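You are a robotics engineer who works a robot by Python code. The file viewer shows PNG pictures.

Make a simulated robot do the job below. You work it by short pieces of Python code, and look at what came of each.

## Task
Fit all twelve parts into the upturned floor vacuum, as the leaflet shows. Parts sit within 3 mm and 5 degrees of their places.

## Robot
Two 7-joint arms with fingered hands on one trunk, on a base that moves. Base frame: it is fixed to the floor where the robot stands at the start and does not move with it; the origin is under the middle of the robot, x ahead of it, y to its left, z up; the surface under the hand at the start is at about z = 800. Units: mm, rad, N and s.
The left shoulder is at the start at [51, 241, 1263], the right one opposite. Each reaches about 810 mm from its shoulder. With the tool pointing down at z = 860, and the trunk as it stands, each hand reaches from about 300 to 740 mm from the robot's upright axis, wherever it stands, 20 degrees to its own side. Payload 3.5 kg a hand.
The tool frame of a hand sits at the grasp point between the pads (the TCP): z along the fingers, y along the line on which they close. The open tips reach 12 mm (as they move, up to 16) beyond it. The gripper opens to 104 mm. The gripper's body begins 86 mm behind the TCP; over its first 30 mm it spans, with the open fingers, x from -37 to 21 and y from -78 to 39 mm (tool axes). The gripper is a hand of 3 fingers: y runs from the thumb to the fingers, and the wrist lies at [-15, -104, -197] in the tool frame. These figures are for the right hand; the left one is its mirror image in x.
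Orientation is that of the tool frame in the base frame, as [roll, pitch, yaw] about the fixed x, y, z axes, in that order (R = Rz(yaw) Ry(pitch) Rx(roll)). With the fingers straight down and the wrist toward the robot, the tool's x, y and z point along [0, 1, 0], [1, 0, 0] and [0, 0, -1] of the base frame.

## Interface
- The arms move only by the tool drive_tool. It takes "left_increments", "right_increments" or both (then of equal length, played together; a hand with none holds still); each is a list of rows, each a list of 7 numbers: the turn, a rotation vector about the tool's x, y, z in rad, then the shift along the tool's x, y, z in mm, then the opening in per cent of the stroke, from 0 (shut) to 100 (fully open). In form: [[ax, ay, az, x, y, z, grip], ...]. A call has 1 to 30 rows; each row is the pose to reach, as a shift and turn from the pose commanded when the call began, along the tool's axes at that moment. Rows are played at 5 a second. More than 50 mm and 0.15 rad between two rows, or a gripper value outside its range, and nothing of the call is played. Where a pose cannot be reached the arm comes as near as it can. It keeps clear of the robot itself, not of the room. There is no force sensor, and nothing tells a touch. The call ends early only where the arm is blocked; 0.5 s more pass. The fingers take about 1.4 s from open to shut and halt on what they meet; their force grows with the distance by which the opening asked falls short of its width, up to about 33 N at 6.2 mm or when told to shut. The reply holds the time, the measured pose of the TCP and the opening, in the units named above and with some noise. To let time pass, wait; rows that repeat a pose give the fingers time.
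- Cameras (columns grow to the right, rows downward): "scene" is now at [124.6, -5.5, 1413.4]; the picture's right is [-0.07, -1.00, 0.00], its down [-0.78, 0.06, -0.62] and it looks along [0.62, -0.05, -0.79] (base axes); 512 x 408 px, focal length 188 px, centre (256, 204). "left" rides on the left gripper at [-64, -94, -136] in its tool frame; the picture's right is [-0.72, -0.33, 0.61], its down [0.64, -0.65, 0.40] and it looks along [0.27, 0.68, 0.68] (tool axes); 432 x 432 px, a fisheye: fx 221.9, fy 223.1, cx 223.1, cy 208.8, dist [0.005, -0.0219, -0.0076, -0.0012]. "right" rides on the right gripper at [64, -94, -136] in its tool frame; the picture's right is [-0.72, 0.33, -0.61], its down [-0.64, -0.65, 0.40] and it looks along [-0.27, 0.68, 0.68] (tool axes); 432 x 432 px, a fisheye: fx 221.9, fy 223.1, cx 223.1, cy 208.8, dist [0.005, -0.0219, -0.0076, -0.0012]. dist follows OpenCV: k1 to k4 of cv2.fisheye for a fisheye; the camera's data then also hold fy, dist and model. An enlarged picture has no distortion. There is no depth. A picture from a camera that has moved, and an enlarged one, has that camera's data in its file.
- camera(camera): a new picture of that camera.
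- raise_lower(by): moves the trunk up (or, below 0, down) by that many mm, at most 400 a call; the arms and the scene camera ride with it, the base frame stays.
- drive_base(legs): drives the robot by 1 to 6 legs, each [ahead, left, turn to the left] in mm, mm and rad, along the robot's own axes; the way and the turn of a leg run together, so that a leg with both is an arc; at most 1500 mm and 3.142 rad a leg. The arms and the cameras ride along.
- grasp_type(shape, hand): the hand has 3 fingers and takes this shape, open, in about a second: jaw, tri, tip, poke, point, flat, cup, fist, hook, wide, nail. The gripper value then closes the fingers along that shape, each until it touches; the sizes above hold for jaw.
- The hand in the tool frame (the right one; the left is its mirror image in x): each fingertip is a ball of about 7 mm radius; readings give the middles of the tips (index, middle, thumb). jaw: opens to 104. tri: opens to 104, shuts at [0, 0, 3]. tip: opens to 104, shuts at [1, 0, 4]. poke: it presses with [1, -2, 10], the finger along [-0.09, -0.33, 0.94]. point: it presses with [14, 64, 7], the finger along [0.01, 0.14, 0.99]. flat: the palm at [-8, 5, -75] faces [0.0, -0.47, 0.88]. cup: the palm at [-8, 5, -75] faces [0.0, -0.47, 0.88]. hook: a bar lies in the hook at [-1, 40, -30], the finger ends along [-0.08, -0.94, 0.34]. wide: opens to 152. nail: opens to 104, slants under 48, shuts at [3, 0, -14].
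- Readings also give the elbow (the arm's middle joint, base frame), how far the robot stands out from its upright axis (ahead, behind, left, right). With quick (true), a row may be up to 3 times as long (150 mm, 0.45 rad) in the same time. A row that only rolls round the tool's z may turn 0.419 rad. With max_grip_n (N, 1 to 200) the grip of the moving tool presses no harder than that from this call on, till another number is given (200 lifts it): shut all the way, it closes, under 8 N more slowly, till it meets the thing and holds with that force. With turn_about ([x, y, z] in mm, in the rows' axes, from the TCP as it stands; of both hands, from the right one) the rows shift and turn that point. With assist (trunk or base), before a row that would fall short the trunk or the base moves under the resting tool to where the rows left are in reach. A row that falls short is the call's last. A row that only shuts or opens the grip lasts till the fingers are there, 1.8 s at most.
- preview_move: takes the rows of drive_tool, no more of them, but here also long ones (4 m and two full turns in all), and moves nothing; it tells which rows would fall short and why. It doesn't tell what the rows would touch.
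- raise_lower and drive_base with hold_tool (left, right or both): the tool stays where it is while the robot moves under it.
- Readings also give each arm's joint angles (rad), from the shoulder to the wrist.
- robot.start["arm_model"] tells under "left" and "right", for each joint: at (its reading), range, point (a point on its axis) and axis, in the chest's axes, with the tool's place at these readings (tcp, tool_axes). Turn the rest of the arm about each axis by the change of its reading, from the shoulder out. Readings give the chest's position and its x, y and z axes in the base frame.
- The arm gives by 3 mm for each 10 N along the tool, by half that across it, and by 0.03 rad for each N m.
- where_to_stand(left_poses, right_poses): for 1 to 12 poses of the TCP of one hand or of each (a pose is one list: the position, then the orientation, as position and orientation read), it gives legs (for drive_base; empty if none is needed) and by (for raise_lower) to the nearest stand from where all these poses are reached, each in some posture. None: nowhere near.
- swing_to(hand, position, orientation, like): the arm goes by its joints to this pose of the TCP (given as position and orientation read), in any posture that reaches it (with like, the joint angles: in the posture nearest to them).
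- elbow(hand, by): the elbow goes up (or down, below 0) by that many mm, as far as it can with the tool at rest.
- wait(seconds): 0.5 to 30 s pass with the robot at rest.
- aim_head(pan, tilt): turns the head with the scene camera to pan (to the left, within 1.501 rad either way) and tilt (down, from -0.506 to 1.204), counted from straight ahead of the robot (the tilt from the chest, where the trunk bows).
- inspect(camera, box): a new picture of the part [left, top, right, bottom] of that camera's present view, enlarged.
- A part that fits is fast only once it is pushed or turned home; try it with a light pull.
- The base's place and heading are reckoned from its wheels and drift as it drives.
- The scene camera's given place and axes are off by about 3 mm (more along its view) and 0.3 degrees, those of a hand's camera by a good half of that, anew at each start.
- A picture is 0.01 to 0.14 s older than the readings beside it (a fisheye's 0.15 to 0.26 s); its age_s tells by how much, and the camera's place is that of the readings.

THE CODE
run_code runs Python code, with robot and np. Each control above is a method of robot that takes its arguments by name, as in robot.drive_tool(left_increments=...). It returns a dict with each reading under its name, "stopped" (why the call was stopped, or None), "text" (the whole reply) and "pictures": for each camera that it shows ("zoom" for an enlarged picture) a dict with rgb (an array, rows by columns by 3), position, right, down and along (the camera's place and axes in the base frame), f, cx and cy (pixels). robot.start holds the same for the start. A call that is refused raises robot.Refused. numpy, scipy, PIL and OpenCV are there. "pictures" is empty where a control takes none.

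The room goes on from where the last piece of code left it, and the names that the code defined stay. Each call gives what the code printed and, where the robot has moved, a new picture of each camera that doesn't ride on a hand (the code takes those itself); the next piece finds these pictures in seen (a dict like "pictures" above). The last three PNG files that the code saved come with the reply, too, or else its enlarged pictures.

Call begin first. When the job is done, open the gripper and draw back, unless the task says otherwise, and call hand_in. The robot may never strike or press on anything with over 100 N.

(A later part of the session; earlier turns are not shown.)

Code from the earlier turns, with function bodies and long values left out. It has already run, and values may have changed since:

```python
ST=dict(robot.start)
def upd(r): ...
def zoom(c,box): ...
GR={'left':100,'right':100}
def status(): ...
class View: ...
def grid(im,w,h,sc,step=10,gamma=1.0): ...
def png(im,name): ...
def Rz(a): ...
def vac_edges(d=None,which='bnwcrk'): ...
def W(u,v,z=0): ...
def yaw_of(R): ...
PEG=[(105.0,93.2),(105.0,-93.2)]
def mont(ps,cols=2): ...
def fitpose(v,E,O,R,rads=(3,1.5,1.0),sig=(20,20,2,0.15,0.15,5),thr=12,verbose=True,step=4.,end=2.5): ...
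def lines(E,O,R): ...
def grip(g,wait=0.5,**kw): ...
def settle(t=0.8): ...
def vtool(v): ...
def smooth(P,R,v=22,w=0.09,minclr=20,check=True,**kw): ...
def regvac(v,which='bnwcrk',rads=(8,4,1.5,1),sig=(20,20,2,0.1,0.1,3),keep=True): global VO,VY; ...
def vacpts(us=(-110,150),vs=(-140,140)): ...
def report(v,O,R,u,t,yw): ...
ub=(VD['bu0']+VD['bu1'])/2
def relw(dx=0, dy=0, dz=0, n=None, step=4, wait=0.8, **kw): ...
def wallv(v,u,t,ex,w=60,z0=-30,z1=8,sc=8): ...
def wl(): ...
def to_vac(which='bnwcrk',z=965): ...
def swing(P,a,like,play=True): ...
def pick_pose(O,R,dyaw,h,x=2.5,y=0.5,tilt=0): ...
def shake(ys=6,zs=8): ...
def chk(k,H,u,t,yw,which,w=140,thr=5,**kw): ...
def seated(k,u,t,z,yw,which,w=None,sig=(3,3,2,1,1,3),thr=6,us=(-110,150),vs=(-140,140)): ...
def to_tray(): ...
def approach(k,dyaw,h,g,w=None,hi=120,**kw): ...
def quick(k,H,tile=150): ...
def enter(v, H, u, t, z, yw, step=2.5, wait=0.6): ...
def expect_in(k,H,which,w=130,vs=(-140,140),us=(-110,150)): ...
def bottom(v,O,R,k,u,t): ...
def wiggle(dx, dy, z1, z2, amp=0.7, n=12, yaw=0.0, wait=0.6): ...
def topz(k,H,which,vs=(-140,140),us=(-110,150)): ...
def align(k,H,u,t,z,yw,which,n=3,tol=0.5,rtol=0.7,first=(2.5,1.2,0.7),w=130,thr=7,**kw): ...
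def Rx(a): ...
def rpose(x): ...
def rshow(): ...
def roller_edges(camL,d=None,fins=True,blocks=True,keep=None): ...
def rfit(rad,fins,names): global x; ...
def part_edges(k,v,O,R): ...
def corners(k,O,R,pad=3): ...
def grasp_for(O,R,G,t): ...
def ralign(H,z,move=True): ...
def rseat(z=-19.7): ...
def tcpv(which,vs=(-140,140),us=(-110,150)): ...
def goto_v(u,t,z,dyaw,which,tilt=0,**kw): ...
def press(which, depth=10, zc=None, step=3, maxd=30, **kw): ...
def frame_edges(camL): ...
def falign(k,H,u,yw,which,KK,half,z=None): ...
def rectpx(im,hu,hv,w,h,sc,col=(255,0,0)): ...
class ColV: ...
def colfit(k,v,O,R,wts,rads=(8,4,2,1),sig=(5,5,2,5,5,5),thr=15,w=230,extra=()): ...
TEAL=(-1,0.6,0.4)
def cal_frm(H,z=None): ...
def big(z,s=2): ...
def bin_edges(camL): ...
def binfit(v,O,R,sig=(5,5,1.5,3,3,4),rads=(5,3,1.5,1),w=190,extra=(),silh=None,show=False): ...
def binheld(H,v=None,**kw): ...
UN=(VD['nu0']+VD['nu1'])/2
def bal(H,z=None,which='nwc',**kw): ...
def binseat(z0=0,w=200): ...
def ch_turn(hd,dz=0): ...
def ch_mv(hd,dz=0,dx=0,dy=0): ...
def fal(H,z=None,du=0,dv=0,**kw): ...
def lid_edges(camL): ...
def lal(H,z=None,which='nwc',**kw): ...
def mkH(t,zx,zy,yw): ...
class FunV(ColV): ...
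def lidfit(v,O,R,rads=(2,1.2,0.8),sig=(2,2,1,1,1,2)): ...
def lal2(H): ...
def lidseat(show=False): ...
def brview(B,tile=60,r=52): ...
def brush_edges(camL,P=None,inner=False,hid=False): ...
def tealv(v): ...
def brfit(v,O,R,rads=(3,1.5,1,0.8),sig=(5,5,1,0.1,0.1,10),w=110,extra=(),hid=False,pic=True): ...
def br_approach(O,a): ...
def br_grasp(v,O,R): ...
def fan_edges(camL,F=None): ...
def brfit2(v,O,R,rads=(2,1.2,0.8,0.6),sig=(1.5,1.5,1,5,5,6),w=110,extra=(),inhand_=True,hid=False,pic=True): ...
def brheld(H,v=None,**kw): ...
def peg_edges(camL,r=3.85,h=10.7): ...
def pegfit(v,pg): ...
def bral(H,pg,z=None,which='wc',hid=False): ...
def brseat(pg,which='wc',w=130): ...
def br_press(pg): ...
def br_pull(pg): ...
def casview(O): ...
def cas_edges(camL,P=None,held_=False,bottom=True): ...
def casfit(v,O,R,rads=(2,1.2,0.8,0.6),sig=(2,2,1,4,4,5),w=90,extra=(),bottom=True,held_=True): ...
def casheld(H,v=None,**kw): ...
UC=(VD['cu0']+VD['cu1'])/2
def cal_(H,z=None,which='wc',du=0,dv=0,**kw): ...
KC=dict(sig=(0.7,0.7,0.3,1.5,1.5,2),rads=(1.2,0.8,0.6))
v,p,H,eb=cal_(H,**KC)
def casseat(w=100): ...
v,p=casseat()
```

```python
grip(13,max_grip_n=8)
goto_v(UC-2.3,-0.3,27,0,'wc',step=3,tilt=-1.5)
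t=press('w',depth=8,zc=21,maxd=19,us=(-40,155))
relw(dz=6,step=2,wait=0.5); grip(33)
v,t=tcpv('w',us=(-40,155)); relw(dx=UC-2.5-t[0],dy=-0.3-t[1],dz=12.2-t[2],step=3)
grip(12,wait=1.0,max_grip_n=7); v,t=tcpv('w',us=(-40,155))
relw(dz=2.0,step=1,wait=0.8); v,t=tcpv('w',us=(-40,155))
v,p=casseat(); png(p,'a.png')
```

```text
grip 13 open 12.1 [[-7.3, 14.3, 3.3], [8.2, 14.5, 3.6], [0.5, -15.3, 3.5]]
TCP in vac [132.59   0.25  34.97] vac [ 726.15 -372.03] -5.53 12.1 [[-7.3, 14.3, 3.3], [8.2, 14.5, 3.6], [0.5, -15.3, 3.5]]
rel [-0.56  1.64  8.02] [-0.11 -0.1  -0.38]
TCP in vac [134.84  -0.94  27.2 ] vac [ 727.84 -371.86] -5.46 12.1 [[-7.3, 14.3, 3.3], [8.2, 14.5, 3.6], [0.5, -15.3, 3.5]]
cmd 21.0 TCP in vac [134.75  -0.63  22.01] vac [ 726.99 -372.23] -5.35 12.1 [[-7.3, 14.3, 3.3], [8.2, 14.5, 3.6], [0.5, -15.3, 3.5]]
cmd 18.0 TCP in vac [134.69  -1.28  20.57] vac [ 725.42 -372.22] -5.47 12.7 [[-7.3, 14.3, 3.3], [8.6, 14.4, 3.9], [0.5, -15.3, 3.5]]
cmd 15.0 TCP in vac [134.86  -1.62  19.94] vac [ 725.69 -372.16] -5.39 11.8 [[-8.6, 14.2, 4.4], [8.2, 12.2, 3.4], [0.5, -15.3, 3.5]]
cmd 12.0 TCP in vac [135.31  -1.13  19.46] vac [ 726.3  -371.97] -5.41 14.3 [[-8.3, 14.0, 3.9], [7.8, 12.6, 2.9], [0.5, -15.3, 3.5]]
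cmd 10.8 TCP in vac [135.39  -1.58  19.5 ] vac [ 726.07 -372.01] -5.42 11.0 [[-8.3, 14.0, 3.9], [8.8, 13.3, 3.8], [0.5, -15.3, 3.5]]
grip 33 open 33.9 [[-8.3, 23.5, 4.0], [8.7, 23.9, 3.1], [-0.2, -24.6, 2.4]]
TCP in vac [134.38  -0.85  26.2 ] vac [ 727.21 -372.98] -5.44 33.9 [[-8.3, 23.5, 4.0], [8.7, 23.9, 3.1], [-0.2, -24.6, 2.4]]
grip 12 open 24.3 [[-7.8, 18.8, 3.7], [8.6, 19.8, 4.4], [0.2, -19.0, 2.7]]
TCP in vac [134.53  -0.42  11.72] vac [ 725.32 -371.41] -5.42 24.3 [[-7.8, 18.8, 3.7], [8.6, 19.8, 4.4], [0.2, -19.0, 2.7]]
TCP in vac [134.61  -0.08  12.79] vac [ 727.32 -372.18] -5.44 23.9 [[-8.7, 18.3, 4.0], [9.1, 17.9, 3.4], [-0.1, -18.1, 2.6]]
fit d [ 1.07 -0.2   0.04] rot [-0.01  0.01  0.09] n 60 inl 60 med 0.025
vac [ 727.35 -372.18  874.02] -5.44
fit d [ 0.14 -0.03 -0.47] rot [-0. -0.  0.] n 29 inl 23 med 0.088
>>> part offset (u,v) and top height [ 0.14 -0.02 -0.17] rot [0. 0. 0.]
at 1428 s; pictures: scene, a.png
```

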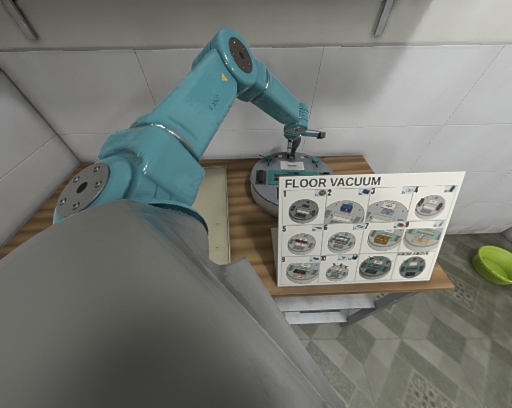

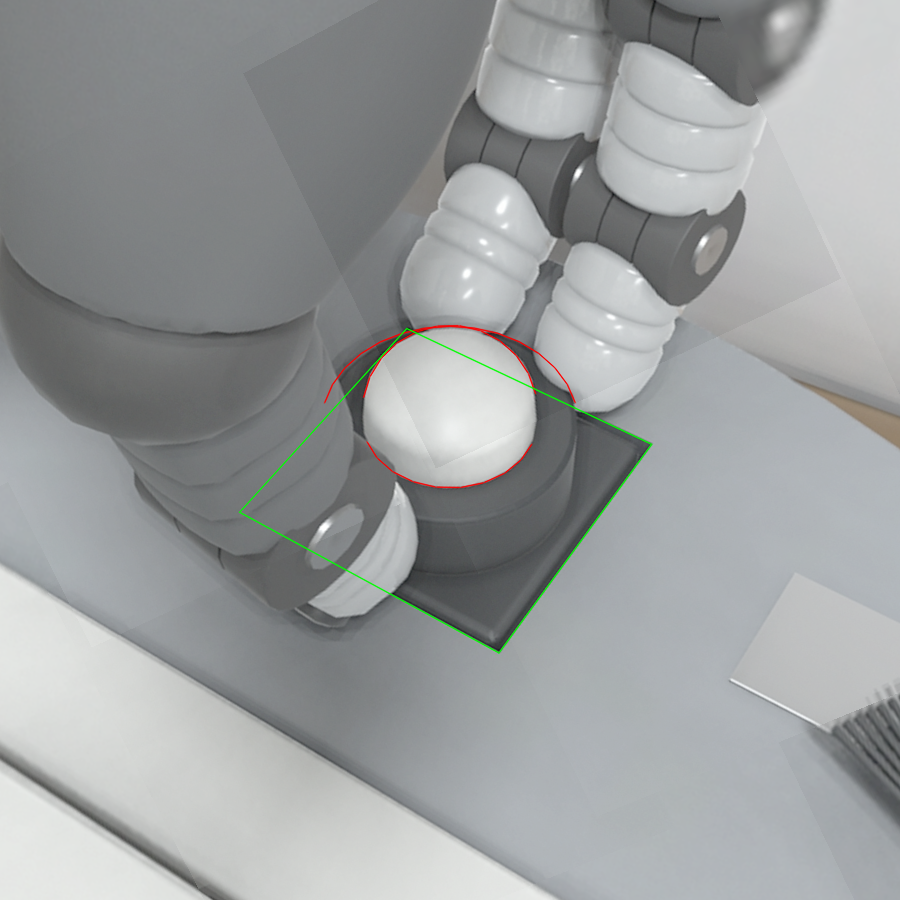

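```python
def corner(v): return v.persp(v.vac[0]+v.vac[1]@[UC-4,-13,0],36,450,gamma=0.5)
i0=corner(v)
relw(dz=1.5,step=1,wait=0.8); v,p=casseat(); i1=corner(v); print(v.vac[1].T@(vtool(v)[0]-v.vac[0]),ST['left_opening'])
relw(dz=-4.0,step=1,wait=0.8); v,p=casseat(); i2=corner(v); print(v.vac[1].T@(vtool(v)[0]-v.vac[0]),ST['left_opening'])
png(mont([i0,i1,i2],3),'a.png')
```

```text
fit d [-0.73 -0.07  1.09] rot [ 0.02 -0.   -0.08] n 61 inl 59 med 0.036
vac [ 726.62 -372.25  875.08] -5.52
fit d [ 0.13 -0.02 -0.5 ] rot [-0.  0.  0.] n 26 inl 23 med 0.102
>>> part offset (u,v) and top height [ 0.13 -0.01 -0.2 ] rot [0. 0. 0.]
[134.82  -0.42  15.26] 23.9
fit d [ 0.3   1.2  -1.05] rot [-0.01  0.    0.1 ] n 68 inl 66 med 0.028
vac [ 726.92 -371.05  872.93] -5.42
fit d [ 0.09  0.08 -0.7 ] rot [-0.  0. -0.] n 20 inl 16 med 0.122
>>> part offset (u,v) and top height [ 0.08  0.09 -0.4 ] rot [0. 0. 0.]
[134.79  -0.77  17.32] 20.9
at 1431 s; pictures: scene, a.png
```

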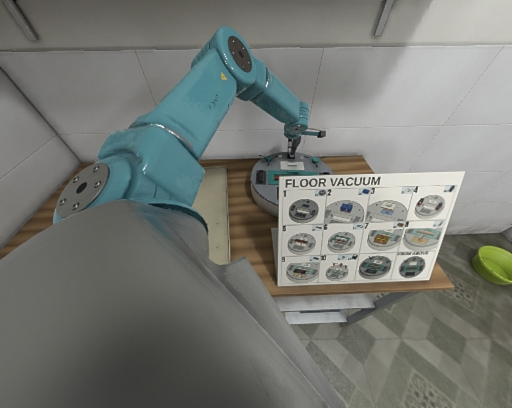

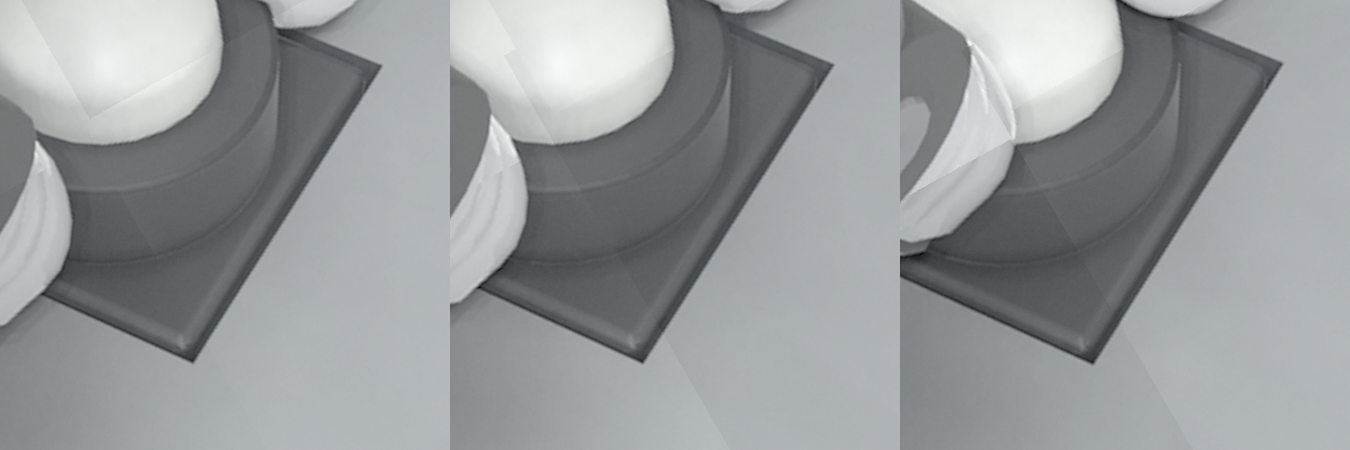

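```python
relw(dz=6.5,step=2,wait=0.5); grip(36); relw(dz=10,step=3,wait=0); relw(dz=45,step=7)
smooth([820,-380,965],-20); grip(100); settle()
v=View(vacpts(us=(-120,160),vs=(-150,150)),tile=100); Ov,Rv=regvac(v,'wc',rads=(3,1.5,1)); vF1=v
png(v.persp(W(20,0,0),400,1100,gamma=0.8),'a.png')
smooth([790,-330,975],-62); settle()
v=View(vacpts(us=(-120,160),vs=(-150,150)),tile=100); Ov,Rv=regvac(v,'wc',rads=(3,1.5,1)); vF2=v
png(grid(v.ortho(Ov+[0,0,3],yaw_of(Rv),360,360,3),360,360,3,step=20,gamma=0.8),'b.png')
```

```text
grip 36 open 38.6 [[-9.4, 26.2, 4.6], [9.0, 24.8, 3.4], [-1.0, -26.7, 3.4]]
TCP [ 820.3 -380.1  965.8] yaw -20.1 tilt [-0.01  0.07] open 38.6 | q [-0.71  2.24  0.33  1.48  1.38 -0.71  1.32] elb [611.1, -109.0, 1290.4] clr [162.7  151.02  60.6 ]
grip 100 open 97.9 [[-8.7, 57.1, 2.5], [9.8, 59.0, 3.9], [0.0, -60.0, 0.7]]
fit d [-1.5  -1.64  0.96] rot [-0.01 -0.01 -0.04] n 127 inl 127 med 0.019
vac [ 725.42 -372.69  874.95] -5.46
TCP [ 788.9 -328.1  974.9] yaw -62.21 tilt [ 0.12 -0.1 ] open 97.9 | q [-0.44  1.81  0.34  1.58  1.74 -0.67  0.06] elb [610.5, 5.0, 1237.6] clr [150.31 159.85 116.62]
fit d [-0.46  2.2   1.33] rot [ 0.06 -0.01 -0.12] n 124 inl 124 med 0.018
vac [ 724.97 -370.5   875.31] -5.58
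at 1449 s; pictures: scene, a.png, b.png
```

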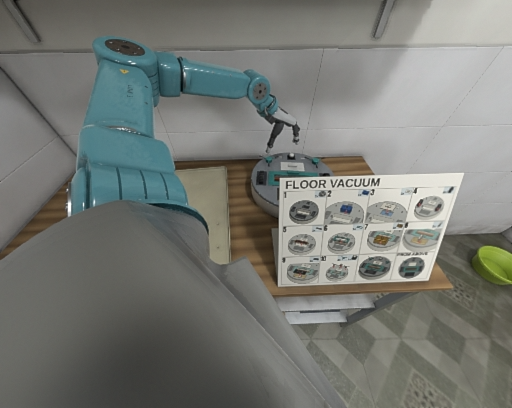

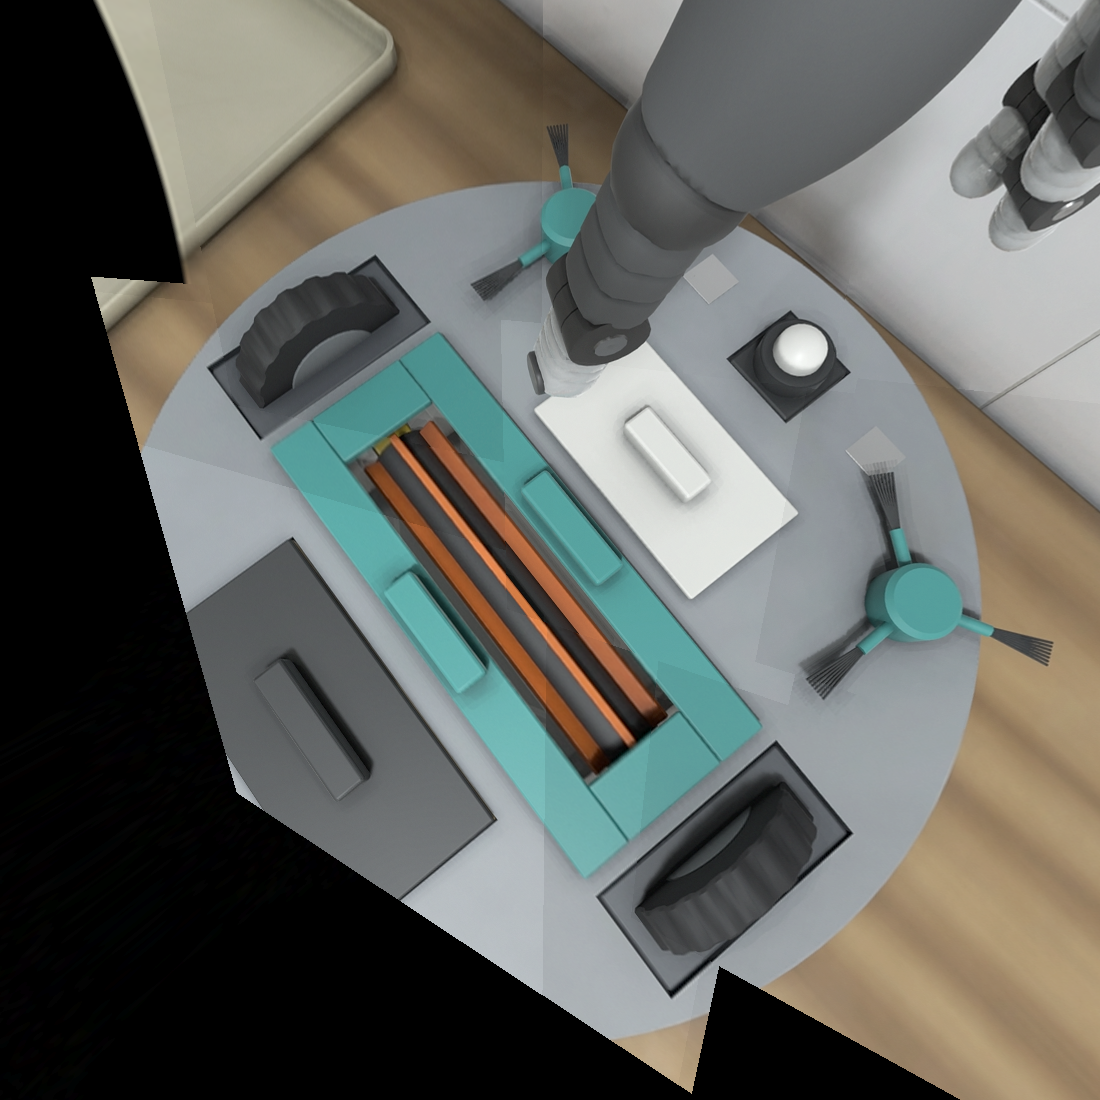

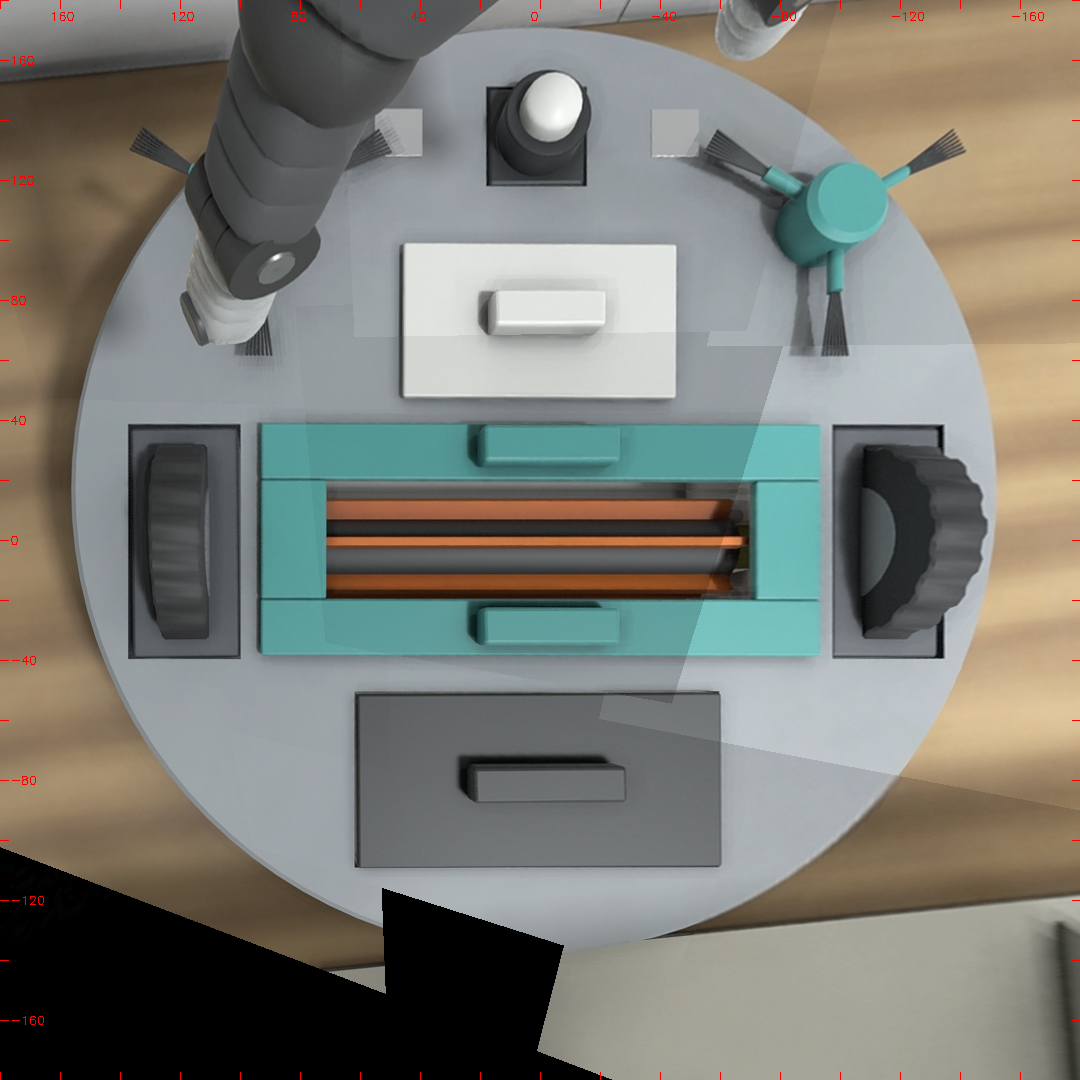

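```python
v=vF2; Ov,Rv=v.vac
O,R,p=colfit('frm',v,Ov+Rv@[0,0,3.1],Rv@Rz(90),TEAL,rads=(2,1,1),sig=(2,2,1,1,1,2)); print('frame'); report(v,O,R,0,0,90)
O,R=fitpose(v,part_edges('cov',v,Ov+Rv@[ub,0,2.4],Rv@Rz(90)),Ov+Rv@[ub,0,2.4],Rv@Rz(90),rads=(2,1,0.8),sig=(2,2,1,1,1,2),thr=7,step=3); print('cover'); report(v,O,R,ub,0,90)
O,R=fitpose(v,part_edges('lid',v,Ov+Rv@[UN,0,2.2],Rv@Rz(-90)),Ov+Rv@[UN,0,2.2],Rv@Rz(-90),rads=(1,0.8),sig=(1,1,0.5,1,1,2),thr=7,step=3); print('lid'); report(v,O,R,UN,0,-90)
O,R,_=brfit2(v,Ov+Rv@[*PEG[1],15.7],Rv@Rz(-60),inhand_=False,pic=False); print('right brush'); report(v,O,R,*PEG[1],-60)
smooth([720,-230,975],-52); settle()
v=View(vacpts(us=(-120,160),vs=(-150,150)),tile=100); Ov,Rv=regvac(v,'wc',rads=(3,1.5,1))
png(v.persp(W(10,0,0),400,1100,gamma=0.8),'a.png')
to_tray(); upd(robot.grasp_type(shape='jaw',hand='left')); GR['left']=100; grip(100,max_grip_n=200); settle(1)
upd(robot.aim_head(pan=0.25,tilt=0.8)); settle(0.5)
png(big(zoom('scene',[130,110,400,325]),2),'b.png'); status()
```

```text
fit d [ 0.06 -0.66 -0.07] rot [ 0.27  0.07 -0.09] n 224 inl 208 med 0.047
fit d [-0.01 -0.   -0.01] rot [-0.01 -0.04  0.  ] n 224 inl 206 med 0.047
fit d [ 0. -0. -0.] rot [-0. -0.  0.] n 224 inl 207 med 0.048
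frame
>>> part offset (u,v) and top height [ 0.12 -0.65  3.02] rot [ 0.25  0.05 -0.09]
fit d [ 1.34 -1.1  -1.34] rot [-0.1   2.06 -0.46] n 98 inl 96 med 0.05
cover
>>> part offset (u,v) and top height [ 1.44 -0.96  1.06] rot [-0.3   2.04 -0.46]
fit d [0.42 0.84 1.71] rot [-0.15  0.82  0.09] n 118 inl 108 med 0.082
lid
>>> part offset (u,v) and top height [0.34 0.88 3.9 ] rot [-0.23  0.8   0.09]
brush [ 821.12 -474.51  890.26] yaw -65.54 tilt [-0.09  0.1 ] n 78 105 inl 177 med 0.055 sd [0.06 0.1  0.11 0.05 0.04 0.03]
right brush
>>> part offset (u,v) and top height [ 0.81 -0.96 15.05] rot [-0.16 -0.09  0.03]
TCP [ 719.  -229.2  976.6] yaw -51.84 tilt [0.03 0.14] open 97.9 | q [-0.27  1.05  0.79  2.08  1.11 -1.43  0.23] elb [545.1, 79.8, 1050.3] clr [107.27 161.51 179.75]
fit d [ 0.43 -1.83  1.2 ] rot [ 0.01 -0.08 -0.02] n 117 inl 115 med 0.017
vac [ 725.39 -372.33  875.18] -5.6
TCP [ 699.9 -200.7  963.8] yaw -49.95 tilt [ 0.   -0.27] open 97.9 | q [-0.34  0.91  0.9   2.18  1.08 -1.48  0.2 ] elb [510.9, 96.0, 1024.9] clr [109.79 149.65 196.85]
base [83.5, -148.5, -0.445] None
TCP [627.1 150.9 964. ] yaw -16.37 tilt [ 0.15 -0.22] open 97.9 | q [-0.34  0.92  0.9   2.18  1.08 -1.48  0.2 ] elb [307.1, 292.5, 1024.4] clr [369.79 149.13 252.52]
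grip 100 open 98.3 [[-6.6, 59.6, 3.1], [10.5, 58.8, 3.5], [0.0, -60.0, 0.7]]
TCP [626.9 151.2 964. ] yaw -16.37 tilt [ 0.15 -0.22] open 98.3 | q [-0.34  0.92  0.9   2.18  1.08 -1.48  0.2 ] elb [307.1, 290.0, 1026.3] clr [370.03 149.56 252.23]
at 1461 s; pictures: scene, a.png, b.png
```

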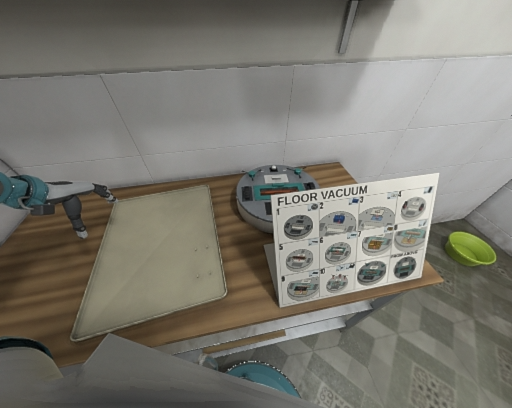

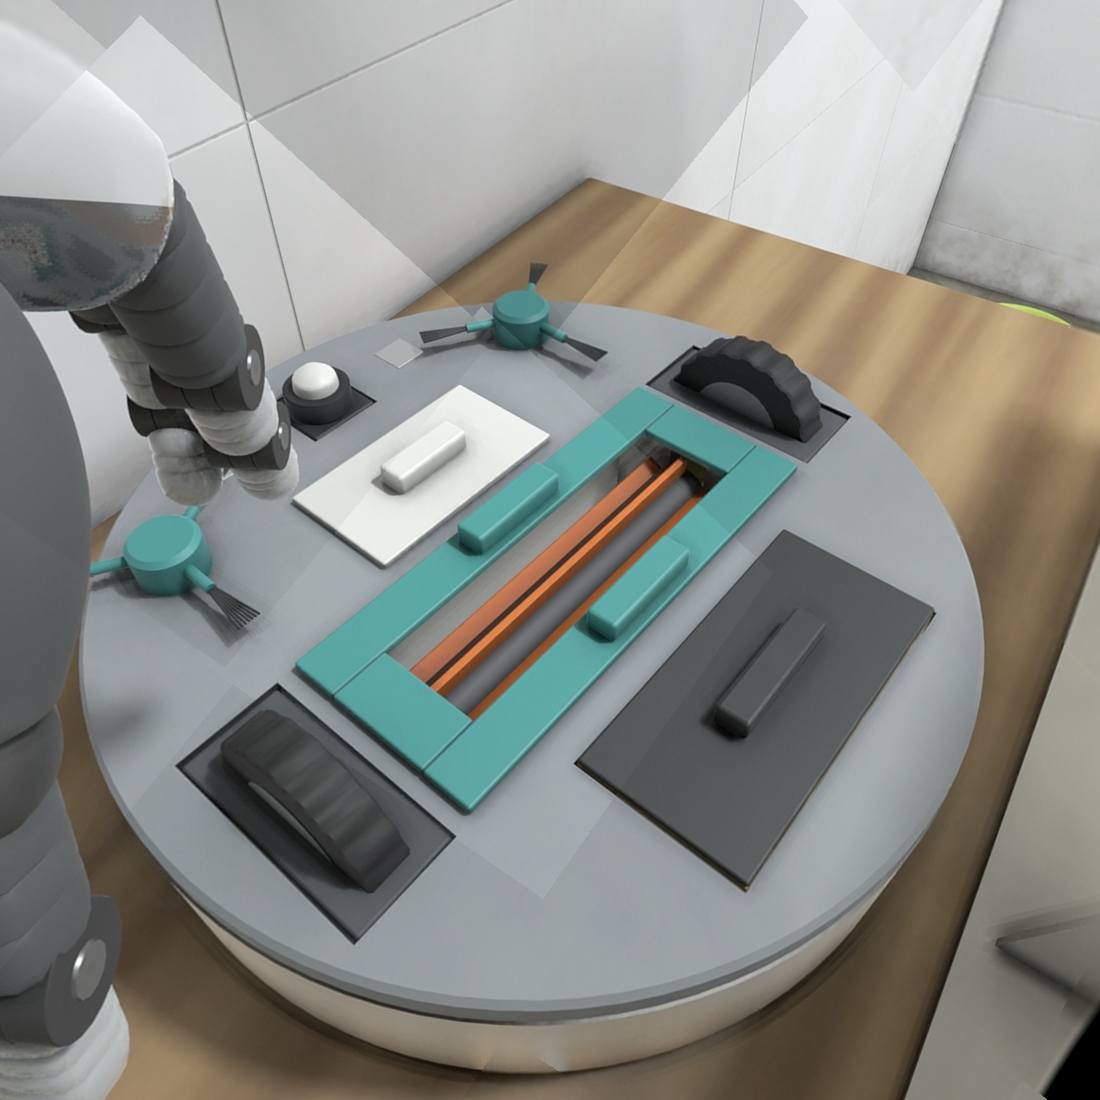

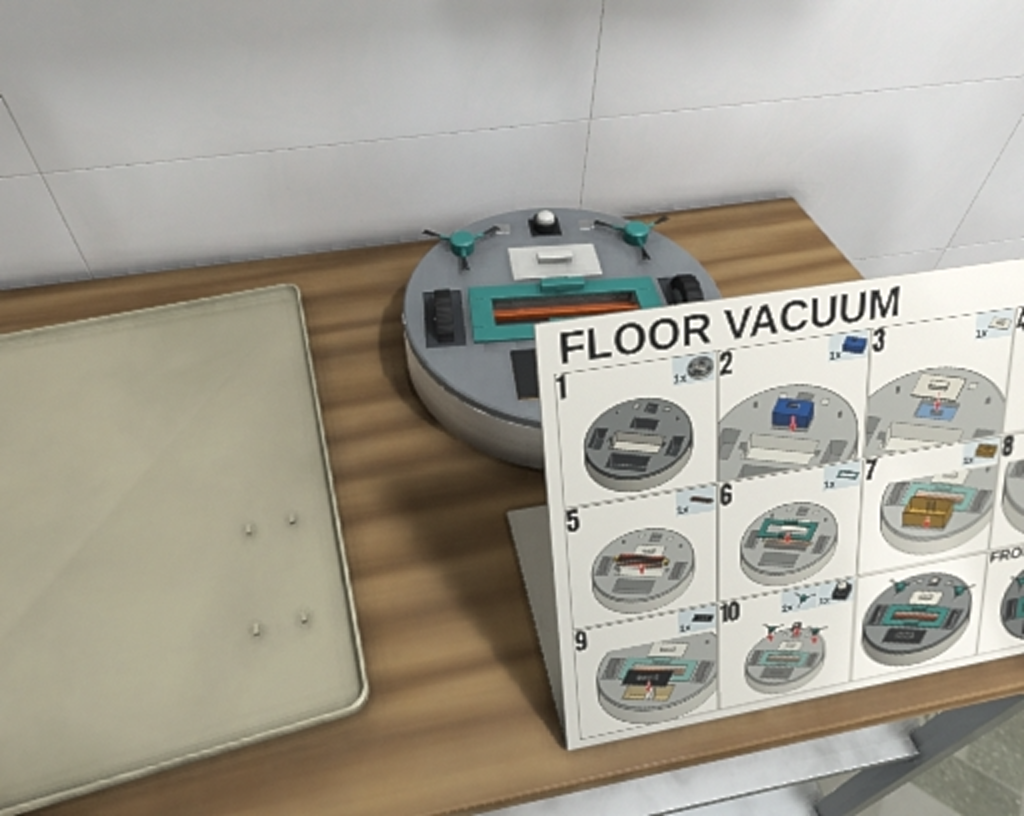

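Request:
hand_in()

```text
Handed in.
```

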